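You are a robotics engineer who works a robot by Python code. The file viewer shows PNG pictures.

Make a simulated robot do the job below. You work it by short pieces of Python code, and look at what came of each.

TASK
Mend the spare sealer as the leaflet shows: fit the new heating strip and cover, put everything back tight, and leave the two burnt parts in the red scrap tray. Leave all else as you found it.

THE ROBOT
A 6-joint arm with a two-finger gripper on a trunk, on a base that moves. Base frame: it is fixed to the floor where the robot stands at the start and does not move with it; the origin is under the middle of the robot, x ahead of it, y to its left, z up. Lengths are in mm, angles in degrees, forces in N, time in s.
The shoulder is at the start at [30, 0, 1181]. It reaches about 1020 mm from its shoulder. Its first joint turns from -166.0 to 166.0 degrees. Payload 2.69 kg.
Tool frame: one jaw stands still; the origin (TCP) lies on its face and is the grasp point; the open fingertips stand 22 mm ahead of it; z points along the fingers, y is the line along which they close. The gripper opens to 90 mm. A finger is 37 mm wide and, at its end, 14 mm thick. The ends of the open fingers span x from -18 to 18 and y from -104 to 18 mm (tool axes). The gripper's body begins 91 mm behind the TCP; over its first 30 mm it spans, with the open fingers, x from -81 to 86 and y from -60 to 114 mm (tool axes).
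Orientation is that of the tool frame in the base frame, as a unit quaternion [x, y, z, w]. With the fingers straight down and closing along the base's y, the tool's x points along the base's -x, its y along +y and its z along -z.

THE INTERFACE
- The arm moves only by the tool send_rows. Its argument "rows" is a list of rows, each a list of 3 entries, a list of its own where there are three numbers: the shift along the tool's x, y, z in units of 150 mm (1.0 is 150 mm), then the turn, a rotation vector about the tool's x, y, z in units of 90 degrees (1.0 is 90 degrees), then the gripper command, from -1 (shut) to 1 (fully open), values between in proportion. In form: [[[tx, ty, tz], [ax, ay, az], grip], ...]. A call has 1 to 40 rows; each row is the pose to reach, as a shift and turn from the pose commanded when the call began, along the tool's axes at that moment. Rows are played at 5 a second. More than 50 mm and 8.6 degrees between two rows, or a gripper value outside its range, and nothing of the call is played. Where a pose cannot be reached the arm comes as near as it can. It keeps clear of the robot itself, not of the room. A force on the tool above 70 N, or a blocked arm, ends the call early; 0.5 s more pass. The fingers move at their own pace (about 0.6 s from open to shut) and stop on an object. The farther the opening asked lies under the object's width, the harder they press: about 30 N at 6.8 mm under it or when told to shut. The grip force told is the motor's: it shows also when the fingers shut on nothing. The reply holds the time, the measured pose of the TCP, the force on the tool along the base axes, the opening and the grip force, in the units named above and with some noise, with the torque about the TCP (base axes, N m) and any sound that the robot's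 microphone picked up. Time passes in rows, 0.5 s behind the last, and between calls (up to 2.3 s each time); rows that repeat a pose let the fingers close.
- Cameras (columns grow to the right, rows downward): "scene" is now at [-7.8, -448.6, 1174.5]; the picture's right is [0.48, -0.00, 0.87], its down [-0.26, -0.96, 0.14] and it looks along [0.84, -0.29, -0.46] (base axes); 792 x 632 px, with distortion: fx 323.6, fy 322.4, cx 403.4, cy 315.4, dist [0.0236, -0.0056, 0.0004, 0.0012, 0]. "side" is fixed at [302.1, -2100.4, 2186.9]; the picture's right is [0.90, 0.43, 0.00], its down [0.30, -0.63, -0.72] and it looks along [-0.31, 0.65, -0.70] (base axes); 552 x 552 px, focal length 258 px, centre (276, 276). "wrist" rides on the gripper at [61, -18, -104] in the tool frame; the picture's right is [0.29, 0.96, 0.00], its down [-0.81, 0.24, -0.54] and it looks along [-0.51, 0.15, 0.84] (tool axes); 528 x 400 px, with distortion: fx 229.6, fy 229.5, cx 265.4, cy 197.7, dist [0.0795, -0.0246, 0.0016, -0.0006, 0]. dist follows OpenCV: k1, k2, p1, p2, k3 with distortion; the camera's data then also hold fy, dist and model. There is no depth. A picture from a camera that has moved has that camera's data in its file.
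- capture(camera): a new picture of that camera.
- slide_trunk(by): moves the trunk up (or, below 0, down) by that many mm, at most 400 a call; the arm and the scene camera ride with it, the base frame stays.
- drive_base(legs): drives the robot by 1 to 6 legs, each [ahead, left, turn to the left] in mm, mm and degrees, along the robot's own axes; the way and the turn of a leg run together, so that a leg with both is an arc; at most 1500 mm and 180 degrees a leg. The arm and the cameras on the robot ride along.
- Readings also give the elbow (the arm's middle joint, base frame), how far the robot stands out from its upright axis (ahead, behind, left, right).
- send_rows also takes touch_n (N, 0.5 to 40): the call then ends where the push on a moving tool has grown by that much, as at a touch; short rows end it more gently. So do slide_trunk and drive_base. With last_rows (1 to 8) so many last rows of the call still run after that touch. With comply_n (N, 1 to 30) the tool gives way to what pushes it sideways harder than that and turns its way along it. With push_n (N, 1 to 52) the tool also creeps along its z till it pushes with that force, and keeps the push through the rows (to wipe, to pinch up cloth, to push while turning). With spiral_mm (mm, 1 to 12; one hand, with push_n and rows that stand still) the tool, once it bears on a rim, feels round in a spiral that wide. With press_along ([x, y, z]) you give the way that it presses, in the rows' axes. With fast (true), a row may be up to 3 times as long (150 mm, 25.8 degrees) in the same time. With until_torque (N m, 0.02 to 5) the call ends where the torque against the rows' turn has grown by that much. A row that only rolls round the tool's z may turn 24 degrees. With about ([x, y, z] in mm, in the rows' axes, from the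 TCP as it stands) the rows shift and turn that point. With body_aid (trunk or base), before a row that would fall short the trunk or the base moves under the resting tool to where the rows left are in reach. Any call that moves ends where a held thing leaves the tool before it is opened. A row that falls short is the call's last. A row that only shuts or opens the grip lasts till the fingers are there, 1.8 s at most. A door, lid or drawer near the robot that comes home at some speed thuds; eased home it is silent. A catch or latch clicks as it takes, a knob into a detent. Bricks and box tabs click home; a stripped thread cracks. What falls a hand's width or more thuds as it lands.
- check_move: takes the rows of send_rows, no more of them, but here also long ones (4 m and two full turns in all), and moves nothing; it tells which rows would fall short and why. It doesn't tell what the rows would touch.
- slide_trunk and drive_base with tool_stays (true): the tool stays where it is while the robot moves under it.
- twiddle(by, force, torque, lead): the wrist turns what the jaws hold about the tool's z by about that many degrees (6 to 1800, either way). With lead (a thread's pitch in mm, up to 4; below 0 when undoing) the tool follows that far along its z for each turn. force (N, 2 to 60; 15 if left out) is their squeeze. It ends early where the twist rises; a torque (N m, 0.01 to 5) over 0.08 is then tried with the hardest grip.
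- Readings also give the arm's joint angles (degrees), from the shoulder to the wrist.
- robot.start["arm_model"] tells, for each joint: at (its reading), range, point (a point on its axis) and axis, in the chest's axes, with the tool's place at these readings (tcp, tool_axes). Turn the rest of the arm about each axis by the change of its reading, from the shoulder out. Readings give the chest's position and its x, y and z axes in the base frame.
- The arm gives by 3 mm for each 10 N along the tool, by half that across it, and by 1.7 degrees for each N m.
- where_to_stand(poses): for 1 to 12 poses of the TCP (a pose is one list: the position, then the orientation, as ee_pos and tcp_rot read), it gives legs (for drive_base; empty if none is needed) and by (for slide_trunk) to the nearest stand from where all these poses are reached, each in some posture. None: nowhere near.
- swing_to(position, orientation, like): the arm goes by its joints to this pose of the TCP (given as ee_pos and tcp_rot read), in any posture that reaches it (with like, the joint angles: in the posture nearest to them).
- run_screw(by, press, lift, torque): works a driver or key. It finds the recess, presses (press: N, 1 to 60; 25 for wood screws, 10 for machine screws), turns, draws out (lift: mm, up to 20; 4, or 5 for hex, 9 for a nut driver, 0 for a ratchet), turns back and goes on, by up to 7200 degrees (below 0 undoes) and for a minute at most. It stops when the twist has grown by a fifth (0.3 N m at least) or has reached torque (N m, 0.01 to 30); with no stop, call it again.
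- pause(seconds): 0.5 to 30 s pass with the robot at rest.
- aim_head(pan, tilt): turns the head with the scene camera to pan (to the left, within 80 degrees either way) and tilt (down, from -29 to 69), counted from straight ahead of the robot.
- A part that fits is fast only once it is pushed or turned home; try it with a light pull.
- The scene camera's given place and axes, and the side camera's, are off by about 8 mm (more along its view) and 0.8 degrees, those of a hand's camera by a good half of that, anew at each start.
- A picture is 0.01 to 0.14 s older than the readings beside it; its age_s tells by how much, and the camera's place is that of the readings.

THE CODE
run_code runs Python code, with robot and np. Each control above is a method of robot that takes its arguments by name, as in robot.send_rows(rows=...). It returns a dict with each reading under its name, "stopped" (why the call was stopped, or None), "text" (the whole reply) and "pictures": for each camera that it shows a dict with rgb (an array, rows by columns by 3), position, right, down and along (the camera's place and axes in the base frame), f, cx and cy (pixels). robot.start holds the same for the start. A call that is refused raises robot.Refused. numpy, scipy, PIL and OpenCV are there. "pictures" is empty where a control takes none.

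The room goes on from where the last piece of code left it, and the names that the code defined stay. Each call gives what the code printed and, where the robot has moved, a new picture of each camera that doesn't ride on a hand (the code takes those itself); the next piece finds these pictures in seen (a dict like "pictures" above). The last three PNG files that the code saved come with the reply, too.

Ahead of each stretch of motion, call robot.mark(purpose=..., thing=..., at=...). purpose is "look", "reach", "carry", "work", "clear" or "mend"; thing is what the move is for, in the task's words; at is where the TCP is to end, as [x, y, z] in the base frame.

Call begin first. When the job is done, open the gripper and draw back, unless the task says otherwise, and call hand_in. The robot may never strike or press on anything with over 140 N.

Request:
begin()

```text
The code runs in /workdir/runs/start0.
clock: 0.0
ee_pos: [-97.0, -533.0, 1061.9]
tcp_rot: [0.0, 1.0, 0.001, 0.0]
force: [0.6, 0.8, 0.5]
wrist_torque: [0.01, 0.0, 0.01]
grip_width: 89.9
finger_force: 0.1
joint angles: [103.6, 29.6, 0.0, 100.9, 0.0, 49.4, -103.6]
elbow: [-27.0, -228.3, 1513.9]
trunk travel left (down, up): [-250.0, 290.0]
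robot x, y, heading: [3.0, 0.4, 0.0]
stands out: [270.0, 270.0, 270.0, 640.0]
chest position: [-1.7, -3.9, 1180.6]
chest axes: [[1.0, 0.0, 0.0002], [0.0, 1.0, 0.0027], [-0.0002, -0.0027, 1.0]]
head pan, tilt: [-61.0, 17.0]
at 0 s; pictures: scene, side
```

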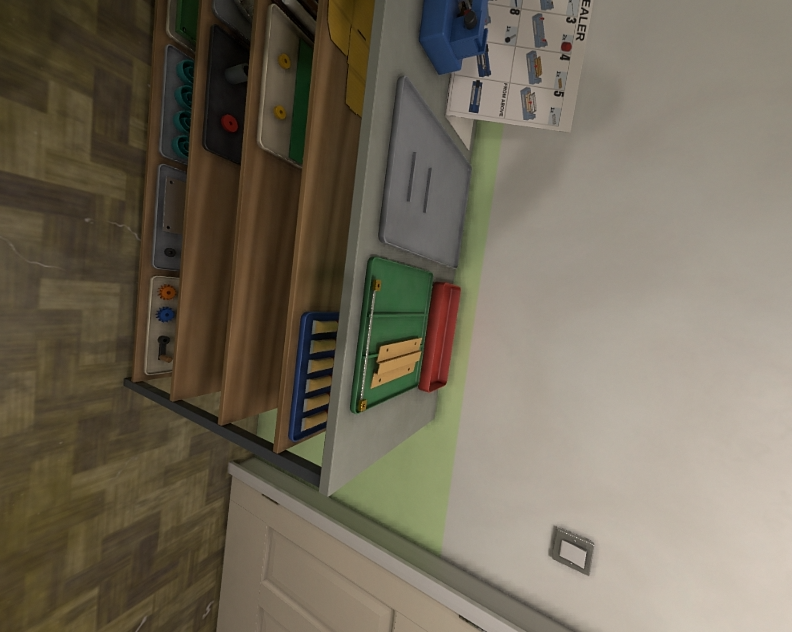

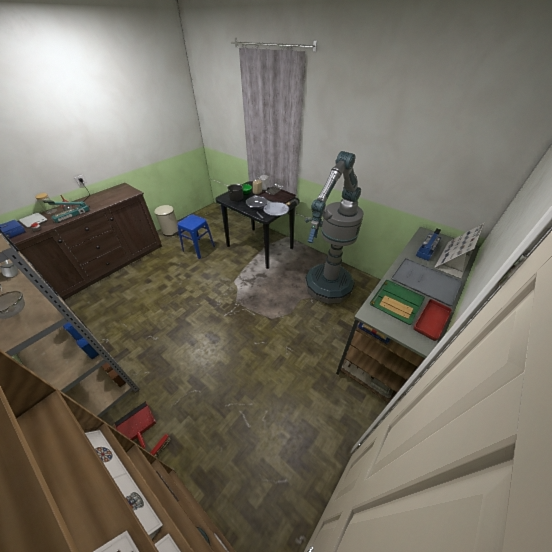

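```python
import json
s=robot.start
for k,v in s.items():
    if k=='pictures':
        for c,p in v.items():
            print(c,{kk:(vv.shape if kk=='rgb' else vv) for kk,vv in p.items()})
    else: print(k,v)
from PIL import Image
im=Image.fromarray(s['pictures']['scene']['rgb']).rotate(90,expand=True)
im.resize((im.width*2,im.height*2),Image.LANCZOS).save('a.png')
r=robot.capture(camera='wrist')
print({k:v for k,v in r.items() if k!='pictures'})
Image.fromarray(r['pictures']['wrist']['rgb']).save('w.png')
Image.fromarray(s['pictures']['side']['rgb']).crop((276,130,530,400)).resize((1016,1080),Image.LANCZOS).save('s.png')
```

```text
stopped None
text clock: 0.0
ee_pos: [-97.0, -533.0, 1061.9]
tcp_rot: [0.0, 1.0, 0.001, 0.0]
force: [0.6, 0.8, 0.5]
wrist_torque: [0.01, 0.0, 0.01]
grip_width: 89.9
finger_force: 0.1
joint angles: [103.6, 29.6, 0.0, 100.9, 0.0, 49.4, -103.6]
elbow: [-27.0, -228.3, 1513.9]
trunk travel left (down, up): [-250.0, 290.0]
robot x, y, heading: [3.0, 0.4, 0.0]
stands out: [270.0, 270.0, 270.0, 640.0]
chest position: [-1.7, -3.9, 1180.6]
chest axes: [[1.0, 0.0, 0.0002], [0.0, 1.0, 0.0027], [-0.0002, -0.0027, 1.0]]
head pan, tilt: [-61.0, 17.0]
clock 0.0
ee_pos [-97.0, -533.0, 1061.9]
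tcp_rot [0.0, 1.0, 0.001, 0.0]
force [0.6, 0.8, 0.5]
wrist_torque [0.01, 0.0, 0.01]
grip_width 89.9
finger_force 0.1
joint angles [103.6, 29.6, 0.0, 100.9, 0.0, 49.4, -103.6]
elbow [-27.0, -228.3, 1513.9]
trunk travel left (down, up) [-250.0, 290.0]
robot x, y, heading [3.0, 0.4, 0.0]
stands out [270.0, 270.0, 270.0, 640.0]
chest position [-1.7, -3.9, 1180.6]
chest axes [[1.0, 0.0, 0.0002], [0.0, 1.0, 0.0027], [-0.0002, -0.0027, 1.0]]
head pan, tilt [-61.0, 17.0]
scene {'position': array([  -7.8, -448.6, 1174.5]), 'right': array([ 4.846e-01, -8.000e-04,  8.747e-01]), 'down': array([-0.2561, -0.9563,  0.141 ]), 'along': array([ 0.8364, -0.2924, -0.4636]), 'f': 323.6, 'cx': 403.4, 'cy': 315.4, 'fy': 322.4, 'dist': array([ 0.0236, -0.0056,  0.0004,  0.0012,  0.    ]), 'model': 'radial', 'age_s': 0.045, 'rgb': (632, 792, 3)}
wrist {'position': array([-158.9, -551.8, 1164.9]), 'right': array([-0.2893,  0.9572,  0.001 ]), 'down': array([0.8078, 0.2435, 0.5367]), 'along': array([ 0.5135,  0.1561, -0.8438]), 'f': 229.6, 'cx': 265.4, 'cy': 197.7, 'fy': 229.5, 'dist': array([ 0.0795, -0.0246,  0.0016, -0.0006,  0.    ]), 'model': 'radial', 'age_s': 0.04, 'rgb': (400, 528, 3)}
side {'position': array([  302.1, -2100.4,  2186.9]), 'right': array([0.9043, 0.4268, 0.    ]), 'down': array([ 0.2978, -0.6309, -0.7164]), 'along': array([-0.3058,  0.6479, -0.6977]), 'f': 258.3, 'cx': 276.0, 'cy': 276.0, 'age_s': 0.033, 'rgb': (552, 552, 3)}
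arm_model {'at': [103.57, 29.56, 0.0, 100.93, 0.02, 49.41, -103.58], 'range': [[-164.0, 164.0], [-84.0, 118.0], [0.0, 0.0], [2.0, 147.0], [-164.0, 164.0], [-115.0, 115.0], [-172.0, 172.0]], 'point': [[30.3, 2.7, -172.5], [30.3, 3.2, 0.7], [16.2, -54.9, 106.7], [-24.7, -223.8, 334.6], [-52.1, -337.5, 287.2], [-97.6, -526.2, 122.4], [-97.6, -526.5, 52.4]], 'axis': [[-0.0002, -0.0027, -1.0], [0.9721, -0.2347, 0.0004], [0.0, 0.0, 0.0], [0.9721, -0.2347, 0.0004], [-0.1786, -0.741, -0.6473], [0.972, -0.2349, 0.0007], [-0.0004, -0.0045, -1.0]], 'slides': [False, False, False, False, False, False, False], 'tcp': [-97.6, -527.2, -115.6], 'tool_axes': [[-1.0, 0.0, 0.0004], [0.0, 1.0, -0.0045], [-0.0004, -0.0045, -1.0]]}
{'stopped': None, 'text': 'taken', 'taken': ''}
at 0 s; pictures: a.png, w.png, s.png
```

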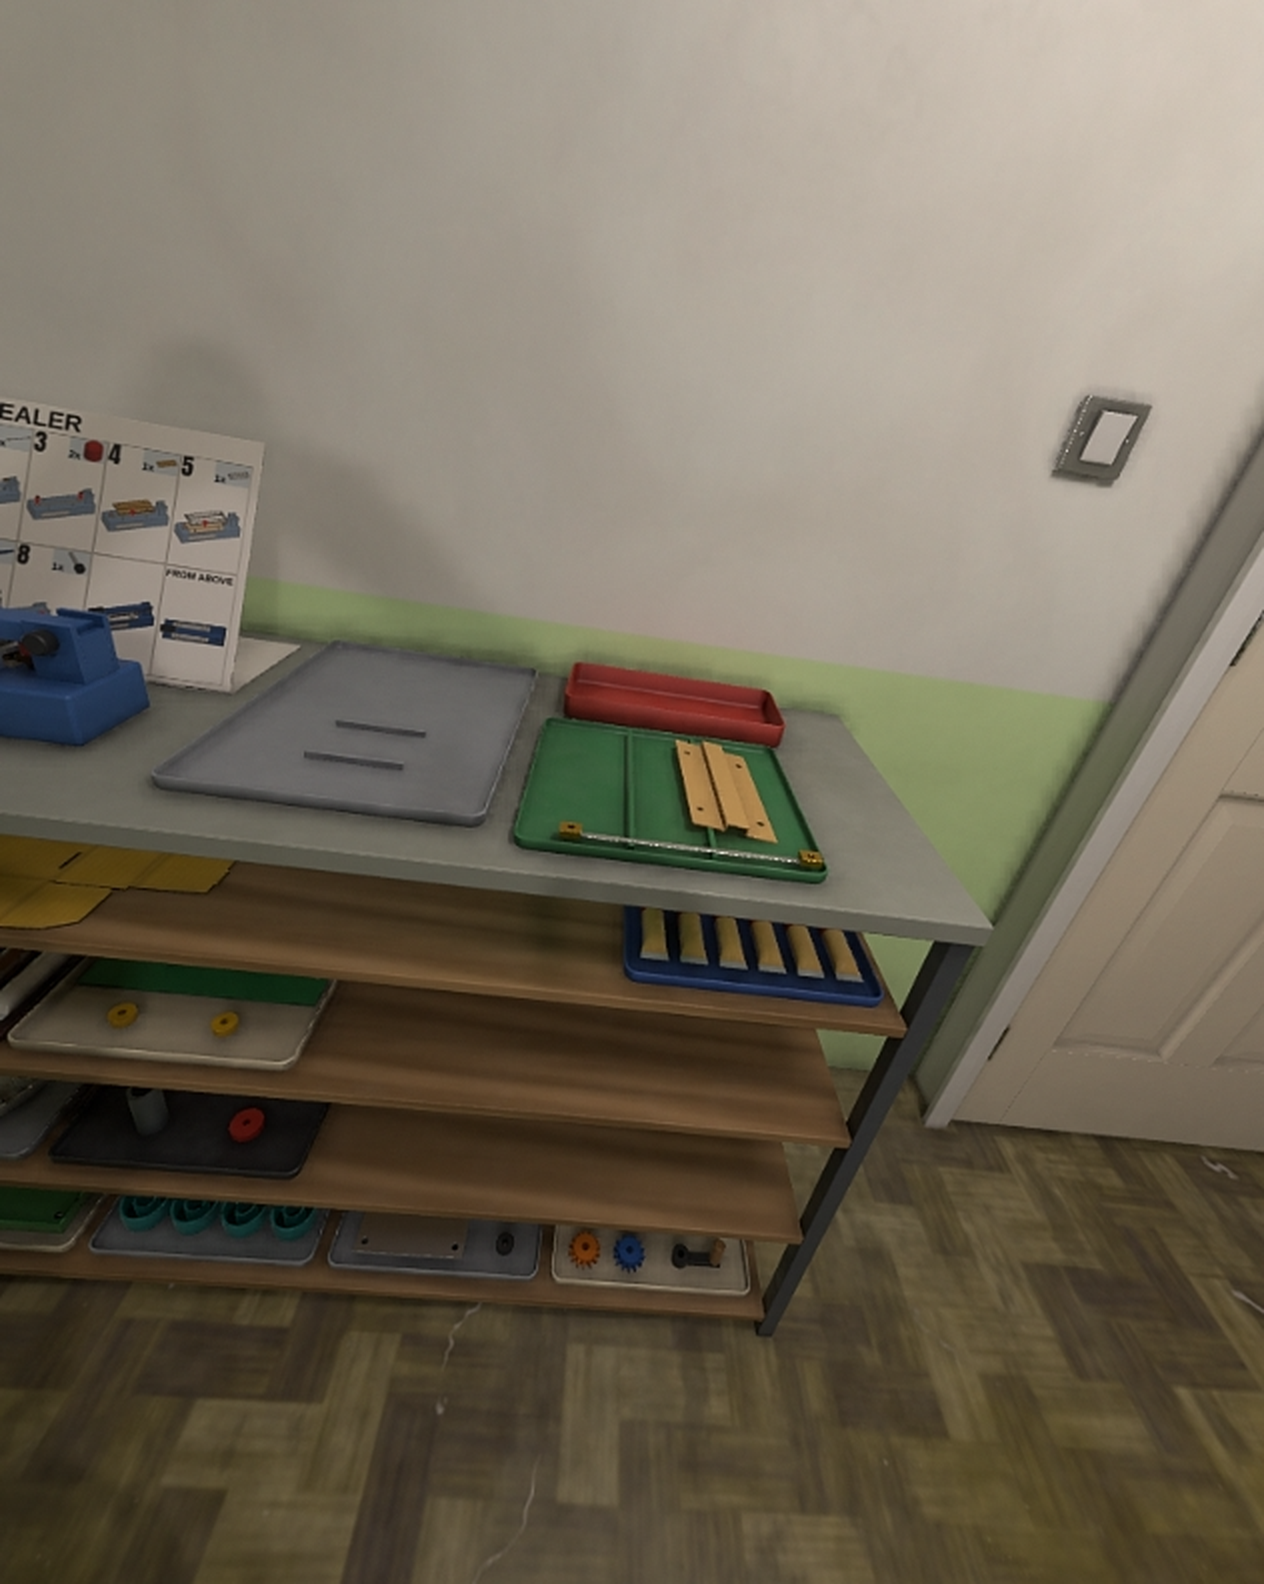

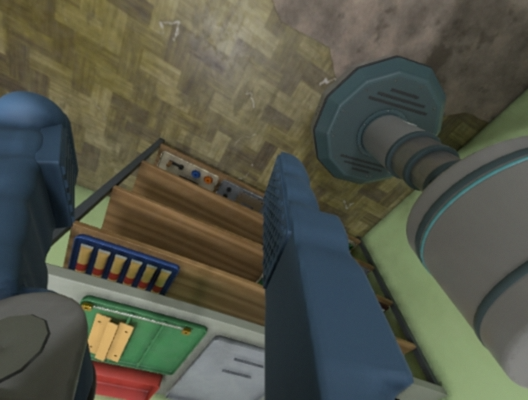

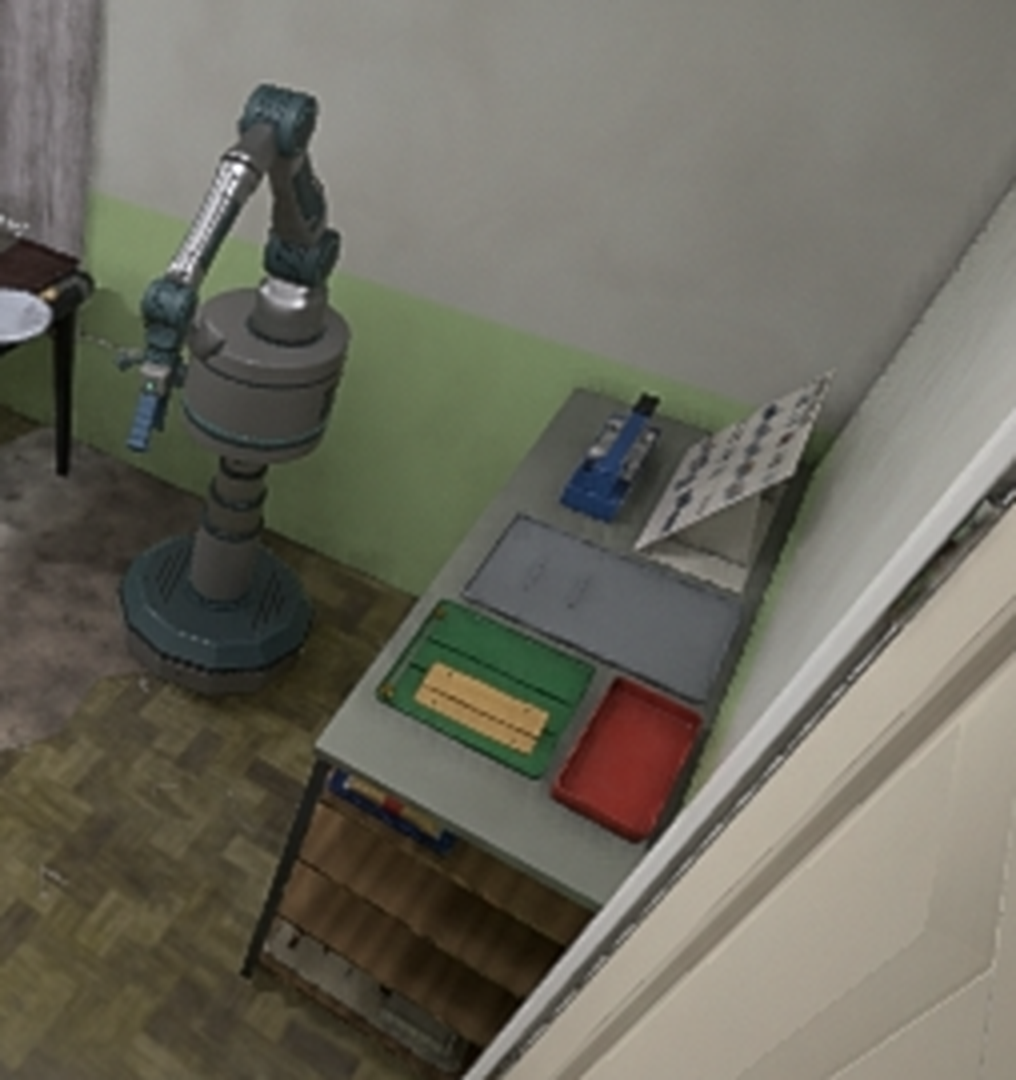

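```python
import cv2
from scipy.spatial.transform import Rotation as Rot
from PIL import Image, ImageDraw
np.set_printoptions(precision=2,suppress=True,linewidth=160)
def Kd(p):
    K=np.array([[p['f'],0,p['cx']],[0,p.get('fy',p['f']),p['cy']],[0,0,1.]])
    d=np.array(p.get('dist',np.zeros(5)),float)
    return K,d
def Rc(p):
    R=np.array([p['right'],p['down'],p['along']],float).T
    U,_,V=np.linalg.svd(R); return U@V
def ray(p,uv):
    K,d=Kd(p)
    n=cv2.undistortPointsIter(np.array([[uv]],float),K,d,None,None,(3,100,1e-9))[0,0]
    v=Rc(p)@np.array([n[0],n[1],1.]); return np.array(p['position'],float),v/np.linalg.norm(v)
def proj(p,X):
    K,d=Kd(p); X=np.atleast_2d(np.array(X,float))
    c=(X-np.array(p['position']))@Rc(p)
    uv,_=cv2.projectPoints(c,np.zeros(3),np.zeros(3),K,d); return uv[:,0,:]
def onz(p,uv,z):
    o,v=ray(p,uv); return o+v*(z-o[2])/v[2]
def tri(obs):
    A=np.zeros((3,3));b=np.zeros(3);rs=[]
    for p,uv in obs:
        o,v=ray(p,uv);M=np.eye(3)-np.outer(v,v);A+=M;b+=M@o;rs.append((o,M))
    X=np.linalg.solve(A,b); return X,[float(round(np.linalg.norm(M@(X-o)),1)) for o,M in rs]
S0=robot.start['pictures']['scene'];D0=robot.start['pictures']['side']
def unrot(x,y): # from 2x rotated picture
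    return (791.5-y/2+0.0, x/2-0.25)
def sd(x,y): return (276+x/4,130+y/4)
print('bench corner',tri([(S0,unrot(991,926)),(D0,sd(316,745))]))
print('green fr',tri([(S0,unrot(826,875)),(D0,sd(377,695))]))
print('green fl',tri([(S0,unrot(515,840)),(D0,sd(443,600))]))
print('gray fl',tri([(S0,unrot(153,775)),(D0,sd(520,515))]))
print('gray br',tri([(S0,unrot(538,670)),(D0,sd(712,700))]))
print('leaflet tr',tri([(S0,unrot(264,443)),(D0,sd(795,478))]))
print('leaflet br',tri([(S0,unrot(232,690)),(D0,sd(637,548))]))
print('sealer',tri([(S0,unrot(80,743)),(D0,sd(562,503))]))
for q in [(577,390),(650,400),(835,372)]: print(q,onz(D0,sd(*q),850))
```

```text
bench corner (array([ 337.32, -946.  ,  818.69]), [7.0, 7.0])
green fr (array([ 406.09, -806.79,  831.85]), [7.2, 7.2])
green fl (array([ 472.55, -522.7 ,  834.63]), [8.6, 8.6])
gray fl (array([ 572.32, -220.39,  846.51]), [8.2, 8.2])
gray br (array([ 907.5 , -597.55,  846.12]), [1.2, 1.2])
leaflet tr (array([ 935.08, -263.36, 1093.05]), [6.5, 6.5])
leaflet br (array([ 786.38, -229.35,  843.54]), [4.7, 4.7])
sealer (array([ 645.92, -139.21,  841.26]), [6.6, 6.6])
(577, 390) [642.37 284.76 850.  ]
(650, 400) [794.83 312.16 850.  ]
(835, 372) [1185.73  624.28  850.  ]
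at 0 s; pictures: none, as the robot has not moved
```

```python
robot.mark(purpose='look',thing='leaflet and sealer',at=[-97,-533,1062])
r=robot.aim_head(pan=-15,tilt=17)
print(r['text'])
p=robot.capture(camera='scene')['pictures']['scene']
print({k:v for k,v in p.items() if k!='rgb'})
S1=p
im=Image.fromarray(p['rgb']).rotate(90,expand=True)
im.resize((im.width*2,im.height*2),Image.LANCZOS).save('a.png')
```

```text
clock: 1.5
ee_pos: [-97.3, -533.1, 1061.7]
tcp_rot: [0.0, 1.0, 0.001, 0.0]
force: [0.8, 0.1, 1.2]
wrist_torque: [0.02, 0.02, 0.0]
grip_width: 89.9
finger_force: 0.1
joint angles: [103.6, 29.6, 0.0, 100.8, 0.0, 49.5, -103.6]
elbow: [-24.8, -225.8, 1515.6]
trunk travel left (down, up): [-250.0, 290.0]
robot x, y, heading: [3.0, 0.4, 0.0]
stands out: [270.0, 270.0, 270.0, 640.0]
chest position: [-1.7, -3.9, 1180.6]
chest axes: [[1.0, 0.0, 0.0003], [0.0, 1.0, 0.0027], [-0.0003, -0.0027, 1.0]]
head pan, tilt: [-15.0, 17.0]
{'position': array([ -71.7, -448.8, 1124.6]), 'right': array([ 0.97, -0.  ,  0.26]), 'down': array([-0.08, -0.96,  0.28]), 'along': array([ 0.25, -0.29, -0.92]), 'f': 323.6, 'cx': 403.4, 'cy': 315.4, 'fy': 322.4, 'dist': array([ 0.02, -0.01,  0.  ,  0.  ,  0.  ]), 'model': 'radial', 'age_s': 0.025}
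at 2 s; pictures: scene, side, a.png
```

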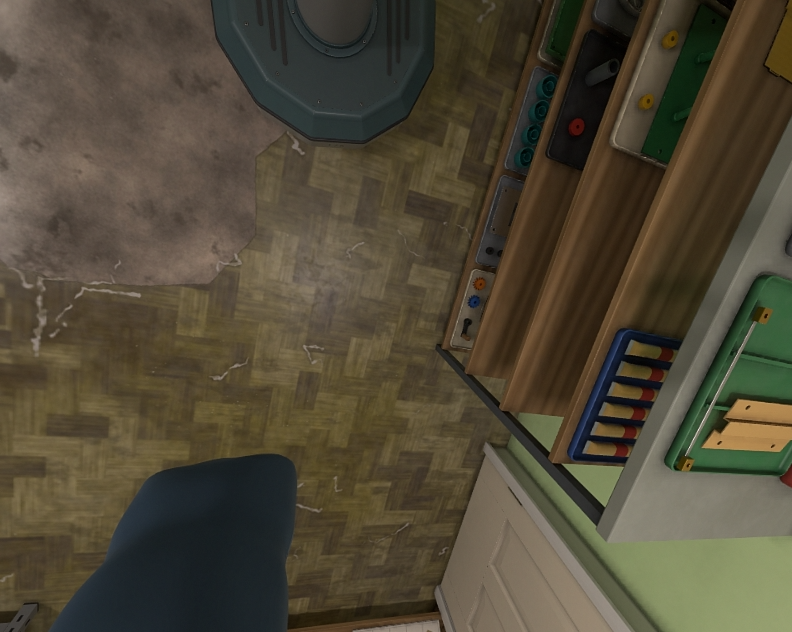

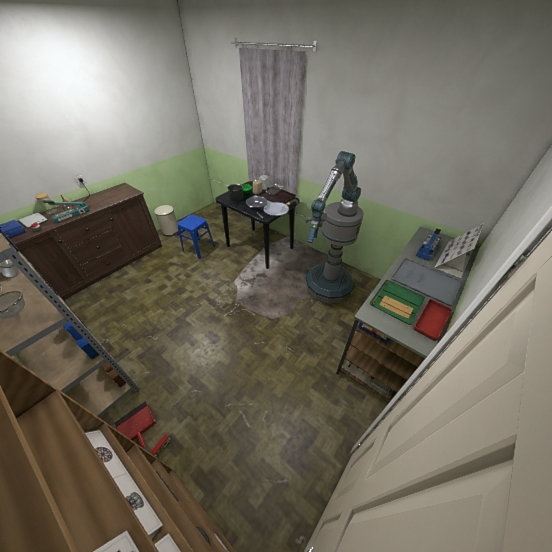

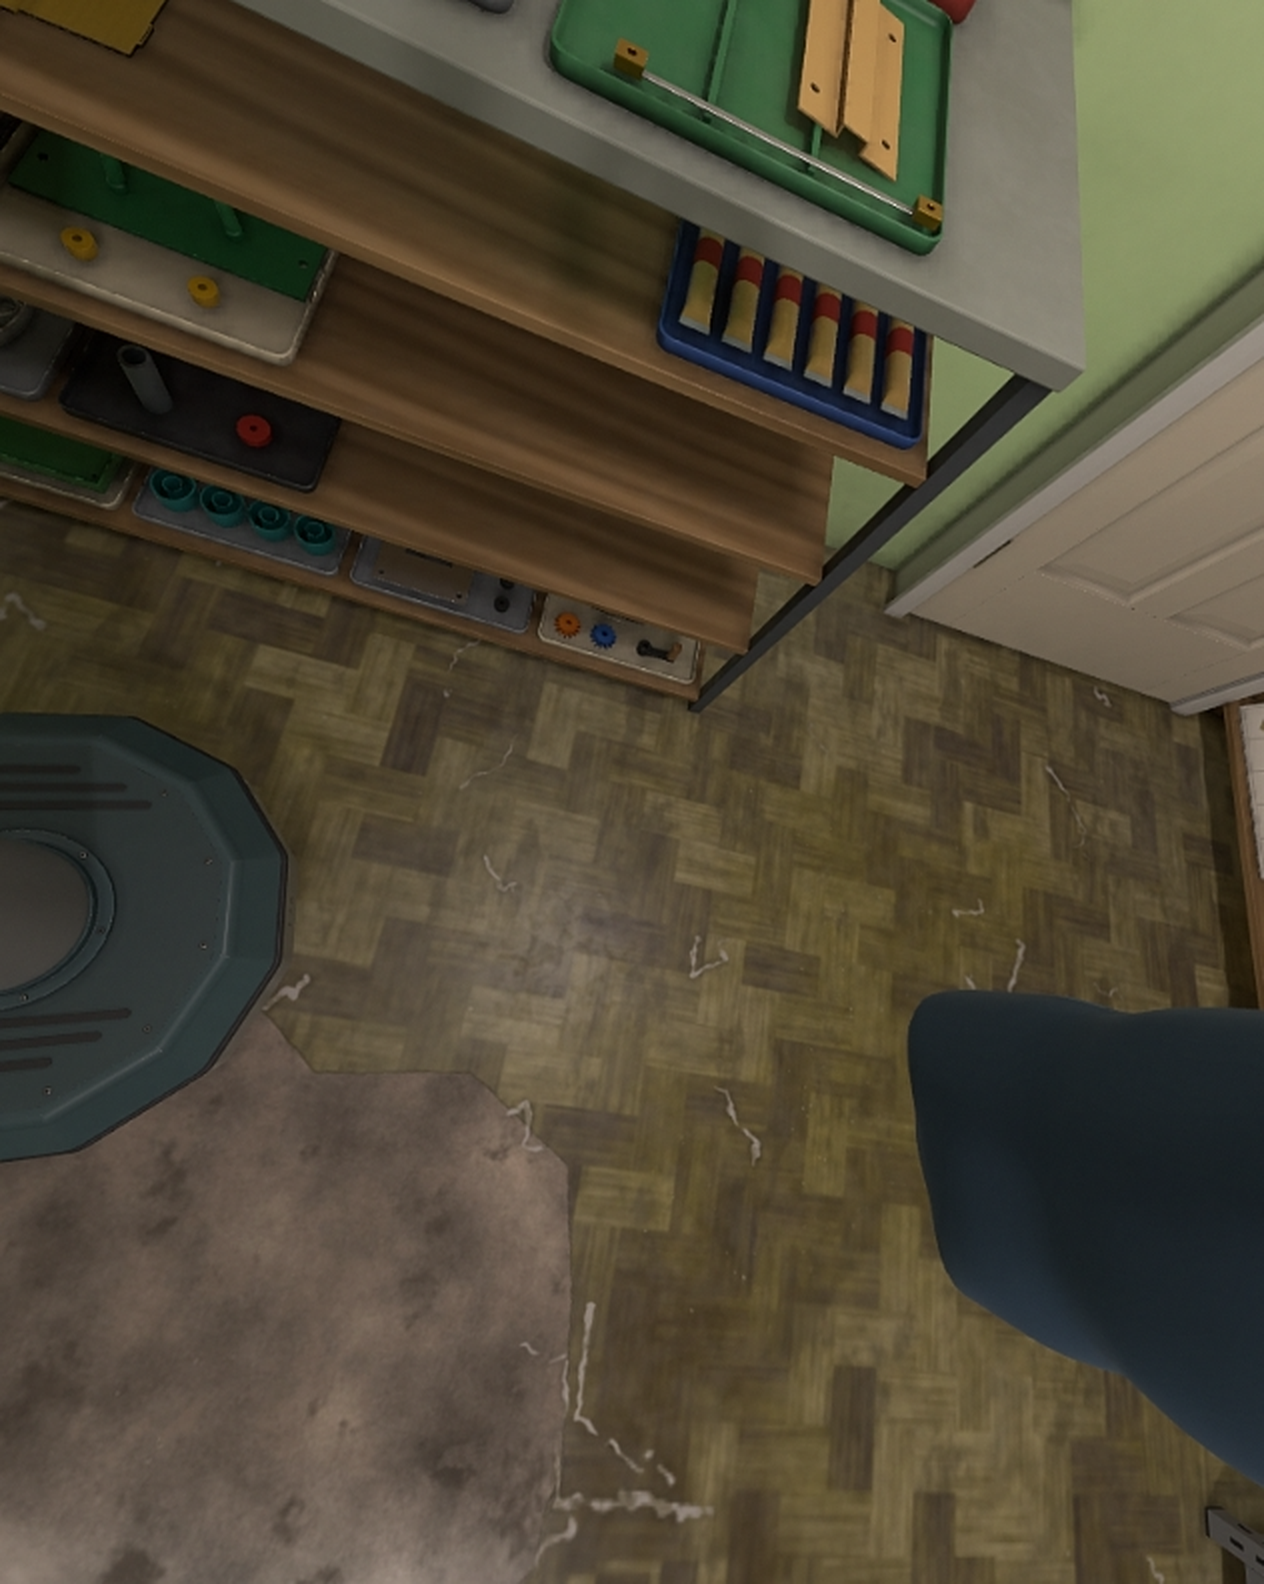

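```python
r=robot.aim_head(pan=-72,tilt=-27)
p=robot.capture(camera='scene')['pictures']['scene']
print({k:v for k,v in p.items() if k!='rgb'})
S2=p
im=Image.fromarray(p['rgb']).rotate(90,expand=True)
im.crop((150,250,480,520)).resize((1320,1080),Image.LANCZOS).save('a.png')
```

```text
{'position': array([ -24.2, -375.5, 1200.6]), 'right': array([ 0.31, -0.  ,  0.95]), 'down': array([ 0.43, -0.89, -0.14]), 'along': array([ 0.85,  0.46, -0.27]), 'f': 323.6, 'cx': 403.4, 'cy': 315.4, 'fy': 322.4, 'dist': array([ 0.02, -0.01,  0.  ,  0.  ,  0.  ]), 'model': 'radial', 'age_s': 0.026}
at 3 s; pictures: scene, side, a.png
```

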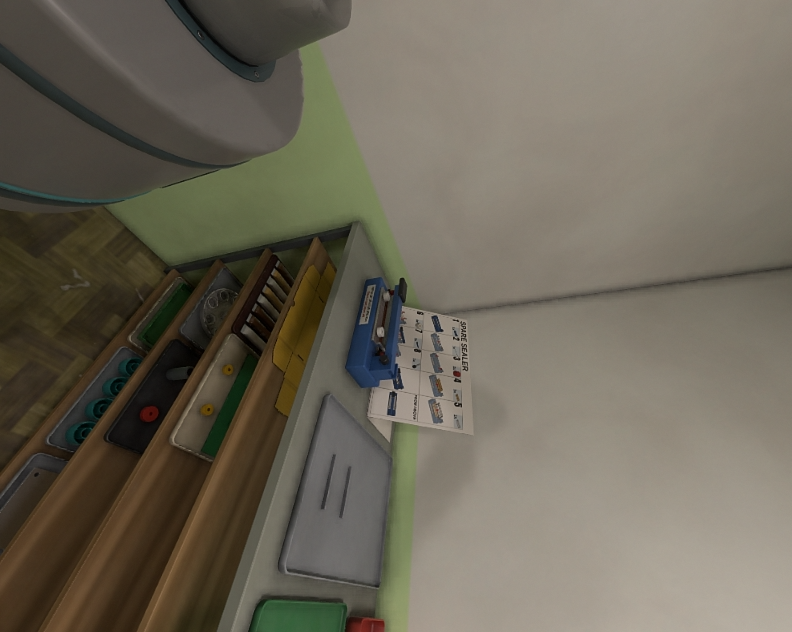

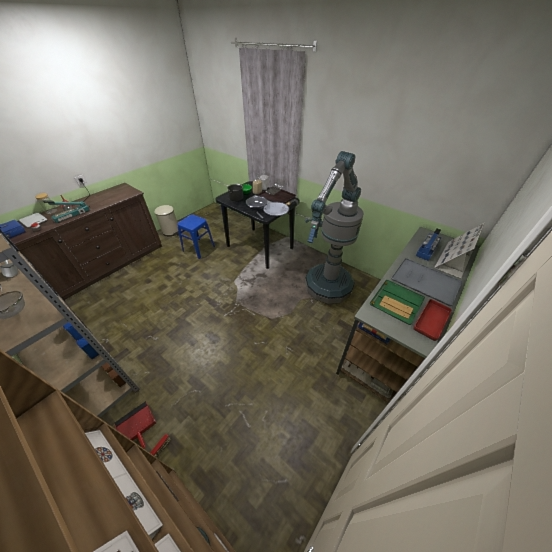

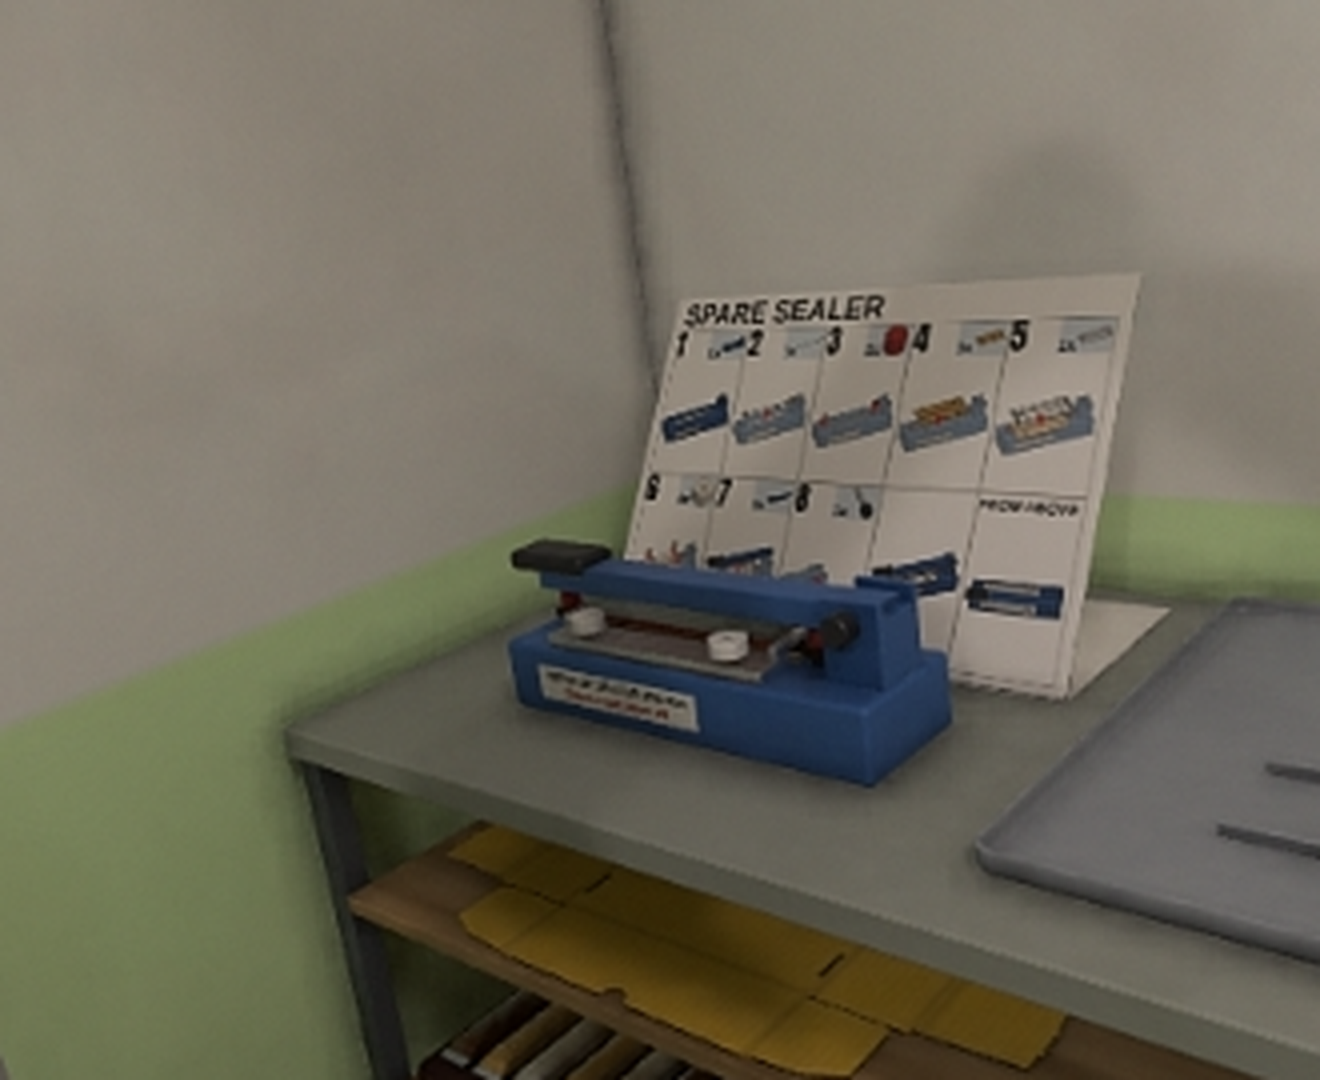

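```python
def c2(x,y): # from the last crop of S2
    xr=150+x/4; yr=250+y/4
    return (791.5-yr+0.5-0.5, xr-0.5)
print('leg foot',onz(S1,unrot(695,712),0),onz(S0,unrot(765,1335),0))
print('corner',tri([(S0,unrot(991,926)),(S1,unrot(1084,371))]))
for z in (820,830,840):
    print(z)
    A=onz(S0,unrot(991,926),z);B=onz(S2,c2(285,733),z)
    print(' corners',A,onz(S1,unrot(1084,371),z),B, np.degrees(np.arctan2(*(B-A)[:2])))
    print(' sealer',onz(S2,c2(872,787),z),onz(S0,unrot(80,743),z),onz(S2,c2(520,705),z),onz(S2,c2(952,720),z))
    print(' red',[onz(S0,unrot(*q),z+30) for q in [(565,695),(783,725),(572,663),(768,688)]])
    print(' green',[onz(S0,unrot(*q),z+12) for q in [(513,838),(828,872),(545,718),(770,748)]])
    print(' gray',[onz(S0,unrot(*q),z+12) for q in [(150,775),(485,817),(335,641),(540,670)]])
    print(' leaf',onz(S2,c2(1068,698),z),onz(S0,unrot(232,690),z))
print('pin knob',tri([(S0,unrot(38,642)),(S2,c2(838,630))]))
print('sealer corner',tri([(S0,unrot(80,743)),(S2,c2(872,787))]))
```

```text
leg foot [ 362.63 -946.75    0.  ] [ 360.66 -933.      0.  ]
corner (array([ 334.8 , -935.19,  829.75]), [2.8, 2.8])
820
 corners [ 344.43 -944.81  820.  ] [ 348.89 -955.85  820.  ] [682.83 372.06 820.  ] 14.411419633879259
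 sealer [ 674.86 -122.42  820.  ] [ 700.2  -110.19  820.  ] [760.29 194.82 820.  ] [ 778.78 -147.56  820.  ]
 red [array([ 805.42, -619.64,  850.  ]), array([ 723.33, -912.68,  850.  ]), array([ 938.76, -653.7 ,  850.  ]), array([ 866.19, -958.52,  850.  ])]
 green [array([ 492.56, -518.5 ,  832.  ]), array([ 419.93, -811.78,  832.  ]), array([ 767.4 , -588.12,  832.  ]), array([ 687.42, -879.89,  832.  ])]
 gray [array([ 612.33, -198.33,  832.  ]), array([ 529.46, -495.57,  832.  ]), array([1033.57, -305.83,  832.  ]), array([ 950.42, -606.9 ,  832.  ])]
 leaf [ 824.8  -217.05  820.  ] [ 853.79 -208.25  820.  ]
830
 corners [ 334.5  -930.81  830.  ] [ 335.09 -939.2   830.  ] [664.25 352.42 830.  ] 14.411569861064901
 sealer [ 656.49 -129.07  830.  ] [ 680.23 -119.73  830.  ] [739.68 179.83 830.  ] [ 757.69 -153.55  830.  ]
 red [array([ 780.36, -614.36,  860.  ]), array([ 700.8 , -898.38,  860.  ]), array([ 909.59, -647.38,  860.  ]), array([ 839.26, -942.8 ,  860.  ])]
 green [array([ 477.95, -516.46,  842.  ]), array([ 407.44, -801.18,  842.  ]), array([ 744.77, -584.05,  842.  ]), array([ 667.12, -867.3 ,  842.  ])]
 gray [array([ 594.23, -205.64,  842.  ]), array([ 513.77, -494.2 ,  842.  ]), array([1003.17, -310.  ,  842.  ]), array([ 922.45, -602.27,  842.  ])]
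 leaf [ 802.49 -221.21  830.  ] [ 829.49 -215.03  830.  ]
840
 corners [ 324.56 -916.81  840.  ] [ 321.28 -922.56  840.  ] [645.67 332.78 840.  ] 14.411728176278714
 sealer [ 638.12 -135.72  840.  ] [ 660.25 -129.28  840.  ] [719.07 164.85 840.  ] [ 736.59 -159.54  840.  ]
 red [array([ 755.3 , -609.09,  870.  ]), array([ 678.26, -884.08,  870.  ]), array([ 880.42, -641.06,  870.  ]), array([ 812.33, -927.09,  870.  ])]
 green [array([ 463.34, -514.42,  852.  ]), array([ 394.95, -790.57,  852.  ]), array([ 722.13, -579.98,  852.  ]), array([ 646.82, -854.71,  852.  ])]
 gray [array([ 576.12, -212.95,  852.  ]), array([ 498.08, -492.83,  852.  ]), array([ 972.76, -314.17,  852.  ]), array([ 894.47, -597.65,  852.  ])]
 leaf [ 780.18 -225.37  840.  ] [ 805.19 -221.81  840.  ]
pin knob (array([ 657.01, -119.9 ,  935.39]), [3.4, 3.4])
sealer corner (array([ 628.79, -141.55,  850.48]), [5.0, 5.0])
at 3 s; pictures: none, as the robot has not moved
```

```python
th=np.radians(-14.4)
N=np.array([np.cos(th),np.sin(th),0]);U=np.array([-np.sin(th),np.cos(th),0]);Z=np.array([0,0,1.])
def W(n,u,z): return n*N+u*U+z*Z
def NU(X): X=np.array(X,float); return np.array([X@N,X@U,X[2]])
tgt=W(240,-150,0)[:2]
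a=np.radians(7.2); leg=np.array([[np.cos(a),-np.sin(a)],[np.sin(a),np.cos(a)]])@tgt/0.997
print(tgt,leg)
robot.mark(purpose='reach',thing='spare sealer',at=[-32,-697,1062])
r=robot.drive_base(legs=[[float(leg[0]),float(leg[1]),-14.4]])
print(r['text'])
p=robot.capture(camera='scene')['pictures']['scene'];S3=p
print({k:v for k,v in p.items() if k!='rgb'})
```

```text
[ 195.16 -204.97] [ 219.97 -179.44]
clock: 5.2
ee_pos: [-26.5, -698.2, 1062.6]
tcp_rot: [0.122, 0.993, 0.0, -0.001]
force: [-0.3, 0.2, 0.3]
wrist_torque: [0.01, -0.01, -0.01]
grip_width: 89.9
finger_force: 0.1
joint angles: [103.6, 29.5, 0.0, 101.0, 0.0, 49.4, -103.6]
elbow: [121.4, -420.3, 1515.1]
trunk travel left (down, up): [-250.0, 290.0]
robot x, y, heading: [202.9, -206.4, -14.1]
stands out: [270.0, 270.0, 270.0, 639.0]
chest position: [196.0, -207.8, 1180.2]
chest axes: [[0.9702, -0.2422, 0.0008], [0.2422, 0.9702, 0.0022], [-0.0013, -0.0019, 1.0]]
head pan, tilt: [-72.0, -27.0]
{'position': array([  83.1, -563.1, 1201.2]), 'right': array([ 0.3 , -0.08,  0.95]), 'down': array([ 0.2 , -0.97, -0.14]), 'along': array([ 0.93,  0.24, -0.27]), 'f': 323.6, 'cx': 403.4, 'cy': 315.4, 'fy': 322.4, 'dist': array([ 0.02, -0.01,  0.  ,  0.  ,  0.  ]), 'model': 'radial', 'age_s': 0.041}
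at 5 s; pictures: scene, side
```

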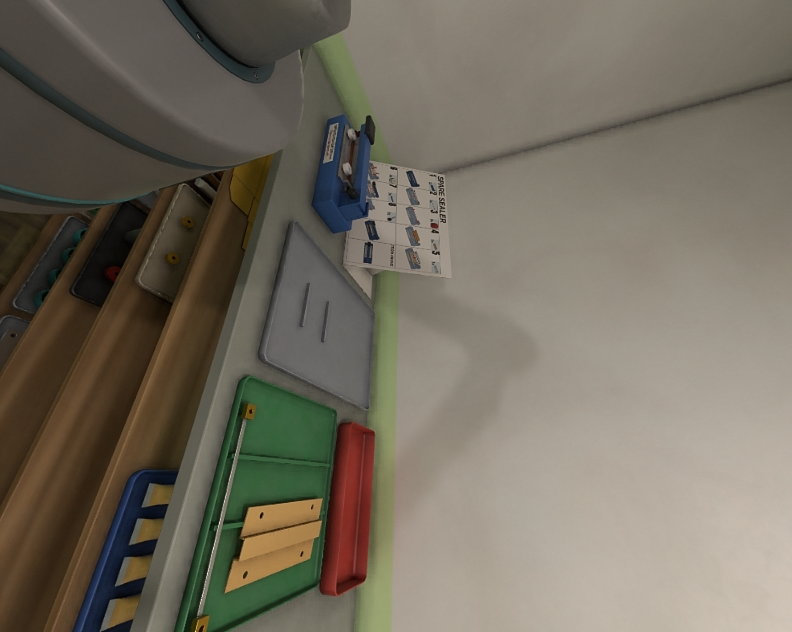

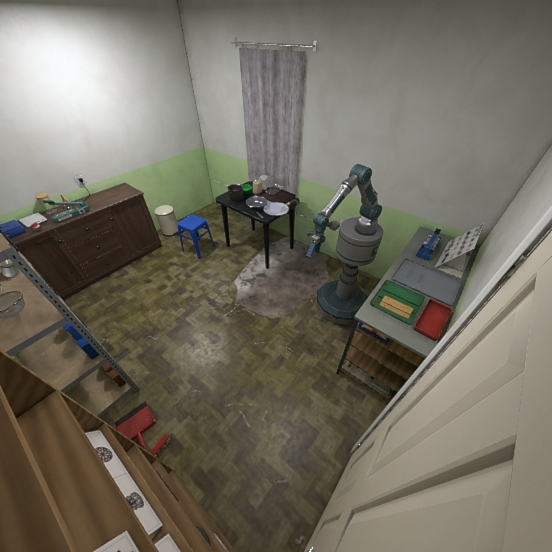

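```python
from scipy.spatial.transform import Slerp
from scipy.interpolate import CubicSpline, PchipInterpolator
class St: pass
st=St(); st.last=r
st.p=np.array(r['ee_pos'],float); st.R=Rot.from_quat(r['tcp_rot']); st.g=1.0
def gw(mm): return float(np.clip(mm/45.0-1,-1,1))
def down(yaw=0):
    # fingers down, tool y along U turned by yaw (deg, ccw from above)
    R0=Rot.from_matrix(np.array([-N,U,-Z]).T)
    return Rot.from_rotvec(Z*np.radians(yaw))*R0
def mkrows(poses):
    rows=[]
    for p,R,g in poses:
        t=st.R.inv().apply(np.array(p)-st.p)/150
        a=(st.R.inv()*R).as_rotvec(degrees=True)/90
        rows.append([[float(x) for x in t],[float(x) for x in a],float(g)])
    return rows
def show(r):
    print('t',r['clock'],'nuz',NU(r['ee_pos']),'F(nuz)',NU(r['force']),'T',NU(r['wrist_torque']),'w',r['grip_width'],'ff',r['finger_force'],'stop',r['stopped'])
    known=('clock','ee_pos','tcp_rot','force:','wrist_torque','grip_width','finger_force','joint angles','elbow','trunk travel','robot x','stands out','chest','head pan')
    for l in r['text'].split('\n'):
        if not l.startswith(known): print('   >>',l)
def sync(r):
    st.p=np.array(r['ee_pos'],float); st.R=Rot.from_quat(r['tcp_rot'])
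def play(poses,quiet=False,**kw):
    r=None
    for i in range(0,len(poses),40):
        ch=poses[i:i+40]
        r=robot.send_rows(rows=mkrows(ch),**kw); st.last=r
        st.g=ch[-1][2]
        if r['stopped'] or any(k in kw for k in('push_n','comply_n','spiral_mm')):
            sync(r)
            if r['stopped']: break
        else:
            st.p=np.array(ch[-1][0],float); st.R=ch[-1][1]
    if not quiet: show(r)
    return r
def path(wps,v=42,w=7.5,ease=True,start=None):
    # wps: list of (pos,Rot or None,grip or None); smooth path through them
    s0=start or (st.p,st.R,st.g)
    P=[np.array(s0[0],float)];Rs=[s0[1]];G=[s0[2]]
    for q in wps:
        P.append(np.array(q[0],float));Rs.append(q[1] if len(q)>1 and q[1] is not None else Rs[-1]);G.append(q[2] if len(q)>2 and q[2] is not None else G[-1])
    d=[max(np.linalg.norm(P[i+1]-P[i])/v,np.degrees((Rs[i].inv()*Rs[i+1]).magnitude())/w,0.3) for i in range(len(P)-1)]
    T=np.r_[0,np.cumsum(d)]
    PN=np.array([NU(x) for x in P])
    f=PchipInterpolator(T,PN) if len(P)>2 else (lambda t:PN[0]+(PN[1]-PN[0])*t/T[-1])
    sl=Slerp(T,Rot.concatenate(Rs))
    n=int(np.ceil(T[-1]))+(1 if ease and T[-1]>1.5 else 0)
    while True:
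        sp=np.ones(n)
        if ease and n>2: sp[0]=.6; sp[-1]=.45
        ts=np.cumsum(sp)/sp.sum()*T[-1]; ts[-1]=T[-1]; ts=np.minimum(ts,T[-1])
        out=[(W(*f(t)),sl(t),float(np.interp(t,T,G))) for t in ts]
        al=[s0]+out
        if all(np.linalg.norm(al[i+1][0]-al[i][0])<49 and np.degrees((al[i][1].inv()*al[i+1][1]).magnitude())<8.5 for i in range(n)): return out
        n+=1
def go(wps,v=42,w=7.5,hold=0,**kw):
    ps=path(wps,v,w); ps+= [ps[-1]]*hold
    return play(ps,**kw)
def chk(wps):
    poses=[(q[0],q[1],0) for q in wps]
    print(robot.check_move(rows=mkrows(poses))['text'])
PICS={}
def cap(name,cam='wrist',save=None,scale=2):
    p=robot.capture(camera=cam)['pictures'][cam]; p=dict(p); p['ee']=np.array(st.last['ee_pos']); p['q']=np.array(st.last['tcp_rot']); PICS[name]=p
    if save:
        im=Image.fromarray(p['rgb']); im.resize((im.width*scale,im.height*scale),Image.LANCZOS).save(save)
    return p
wp=[(W(400,-640,1075),down(0)),(W(620,-480,1080),down(0))]
chk(wp)
robot.mark(purpose='reach',thing='hinge pin of the sealer',at=list(map(float,wp[-1][0])))
r=go(wp)
print(r['text'])
cap('w1',save='w.png'); p=cap('s4','scene'); print({k:v for k,v in p.items() if k!='rgb'})
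```

```text
every row is in reach
t 9.2 nuz [ 618.43 -481.74 1080.5 ] F(nuz) [-0.14 -0.24  0.3 ] T [-0.03  0.   -0.01] w 89.9 ff 0.0 stop None
   >> joints allow a turn about the tool's z of: [210.0, -120.0]
clock: 9.2
ee_pos: [479.2, -620.4, 1080.5]
tcp_rot: [0.128, 0.992, 0.001, -0.001]
force: [-0.2, -0.2, 0.3]
wrist_torque: [-0.03, 0.01, -0.01]
grip_width: 89.9
finger_force: 0.0
joint angles: [44.2, 19.9, 0.0, 113.4, 0.0, 46.7, -43.7]
elbow: [320.0, -363.9, 1549.2]
joints allow a turn about the tool's z of: [210.0, -120.0]
trunk travel left (down, up): [-250.0, 290.0]
robot x, y, heading: [202.7, -206.2, -14.1]
stands out: [457.0, 270.0, 270.0, 440.0]
chest position: [199.3, -208.7, 1181.0]
chest axes: [[0.9703, -0.242, -0.002], [0.242, 0.9703, 0.0015], [0.0015, -0.0019, 1.0]]
head pan, tilt: [-72.0, -27.0]
{'position': array([ 590.5, -485.5, 1221. ]), 'right': array([ 0.3 , -0.08,  0.95]), 'down': array([ 0.19, -0.97, -0.14]), 'along': array([ 0.93,  0.23, -0.28]), 'f': 323.6, 'cx': 403.4, 'cy': 315.4, 'fy': 322.4, 'dist': array([ 0.02, -0.01,  0.  ,  0.  ,  0.  ]), 'model': 'radial', 'age_s': 0.045, 'ee': array([ 479.2, -620.4, 1080.5]), 'q': array([ 0.13,  0.99,  0.  , -0.  ])}
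at 9 s; pictures: scene, side, w.png
```

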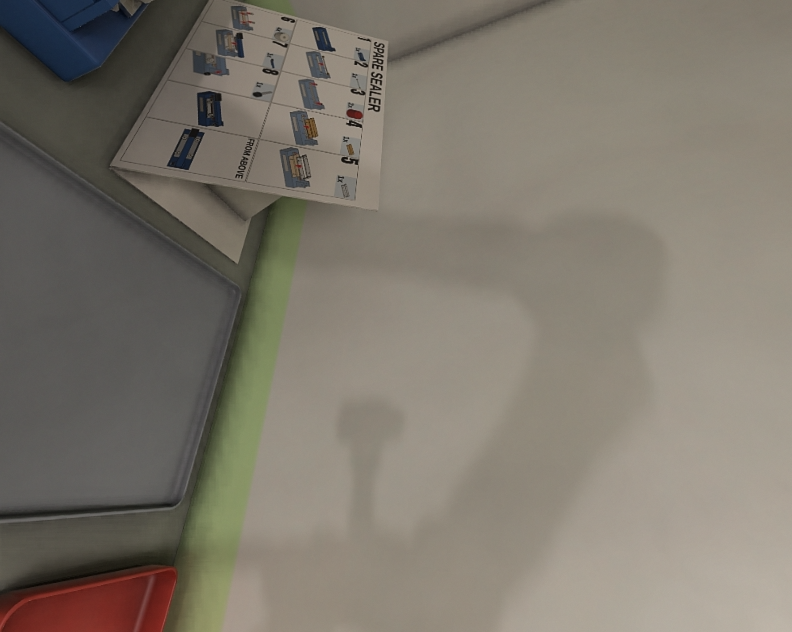

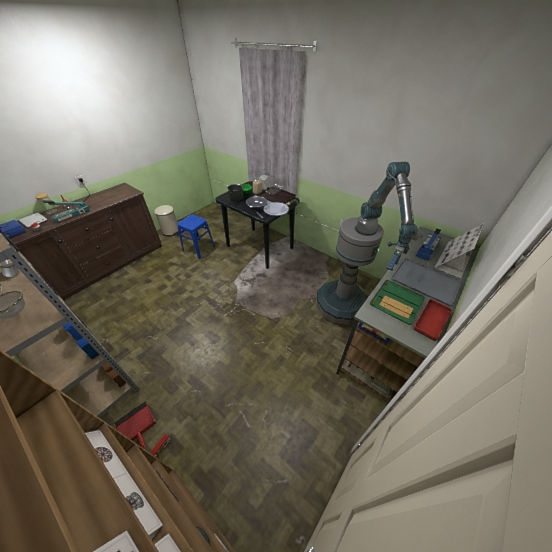

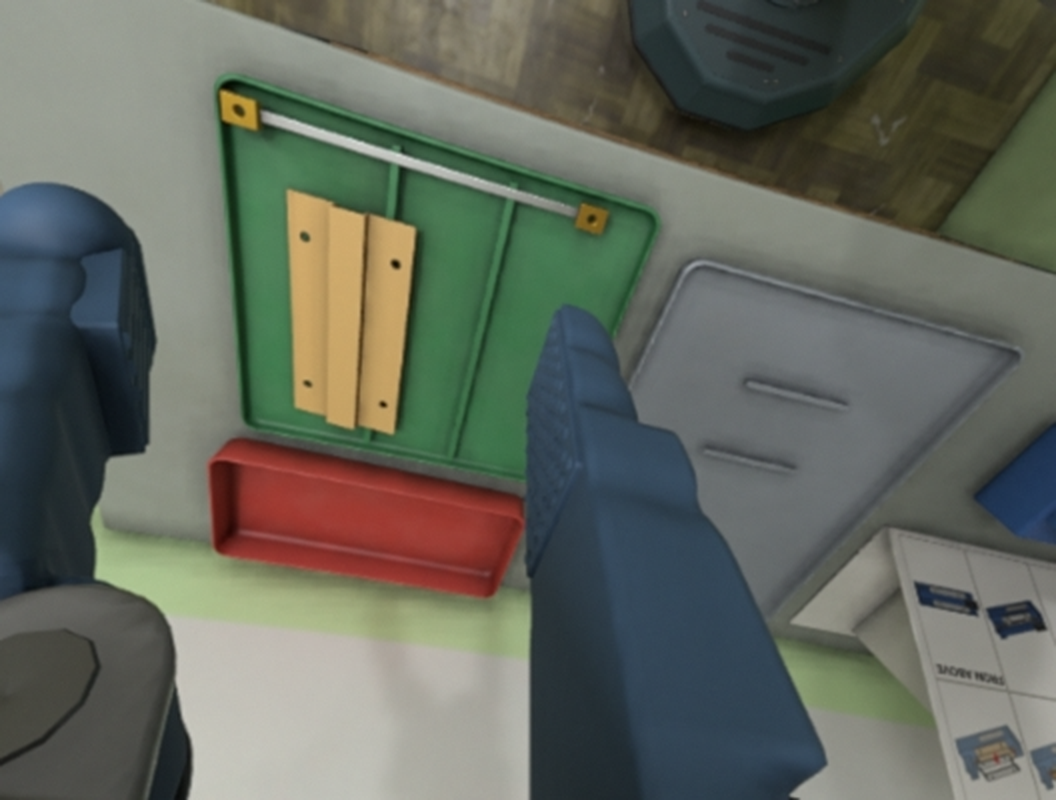

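```python
wp=[(W(660,-200,1075),down(0)),(W(630,60,1040),down(0),gw(60))]
robot.mark(purpose='reach',thing='hinge pin of the sealer',at=list(map(float,wp[-1][0])))
r=go(wp)
r=robot.aim_head(pan=-50,tilt=-5); st.last=r
cap('w2',save='w.png'); p=cap('s5','scene'); print({k:v for k,v in p.items() if k!='rgb'})
im=Image.fromarray(p['rgb']).rotate(90,expand=True)
im.resize((im.width*2,im.height*2),Image.LANCZOS).save('a.png')
```

```text
t 13.5 nuz [ 628.75   59.12 1041.6 ] F(nuz) [0.07 0.53 0.1 ] T [-0.01  0.01 -0.01] w 59.4 ff 0.1 stop None
   >> joints allow a turn about the tool's z of: [140.0, -200.0]
{'position': array([ 727.2,    2.3, 1142.2]), 'right': array([ 0.62, -0.17,  0.76]), 'down': array([-0.19, -0.98, -0.06]), 'along': array([ 0.76, -0.11, -0.64]), 'f': 323.6, 'cx': 403.4, 'cy': 315.4, 'fy': 322.4, 'dist': array([ 0.02, -0.01,  0.  ,  0.  ,  0.  ]), 'model': 'radial', 'age_s': 0.057, 'ee': array([ 623.8,  -98.9, 1041.6]), 'q': array([0.13, 0.99, 0.  , 0.  ])}
at 15 s; pictures: scene, side, w.png, a.png
```

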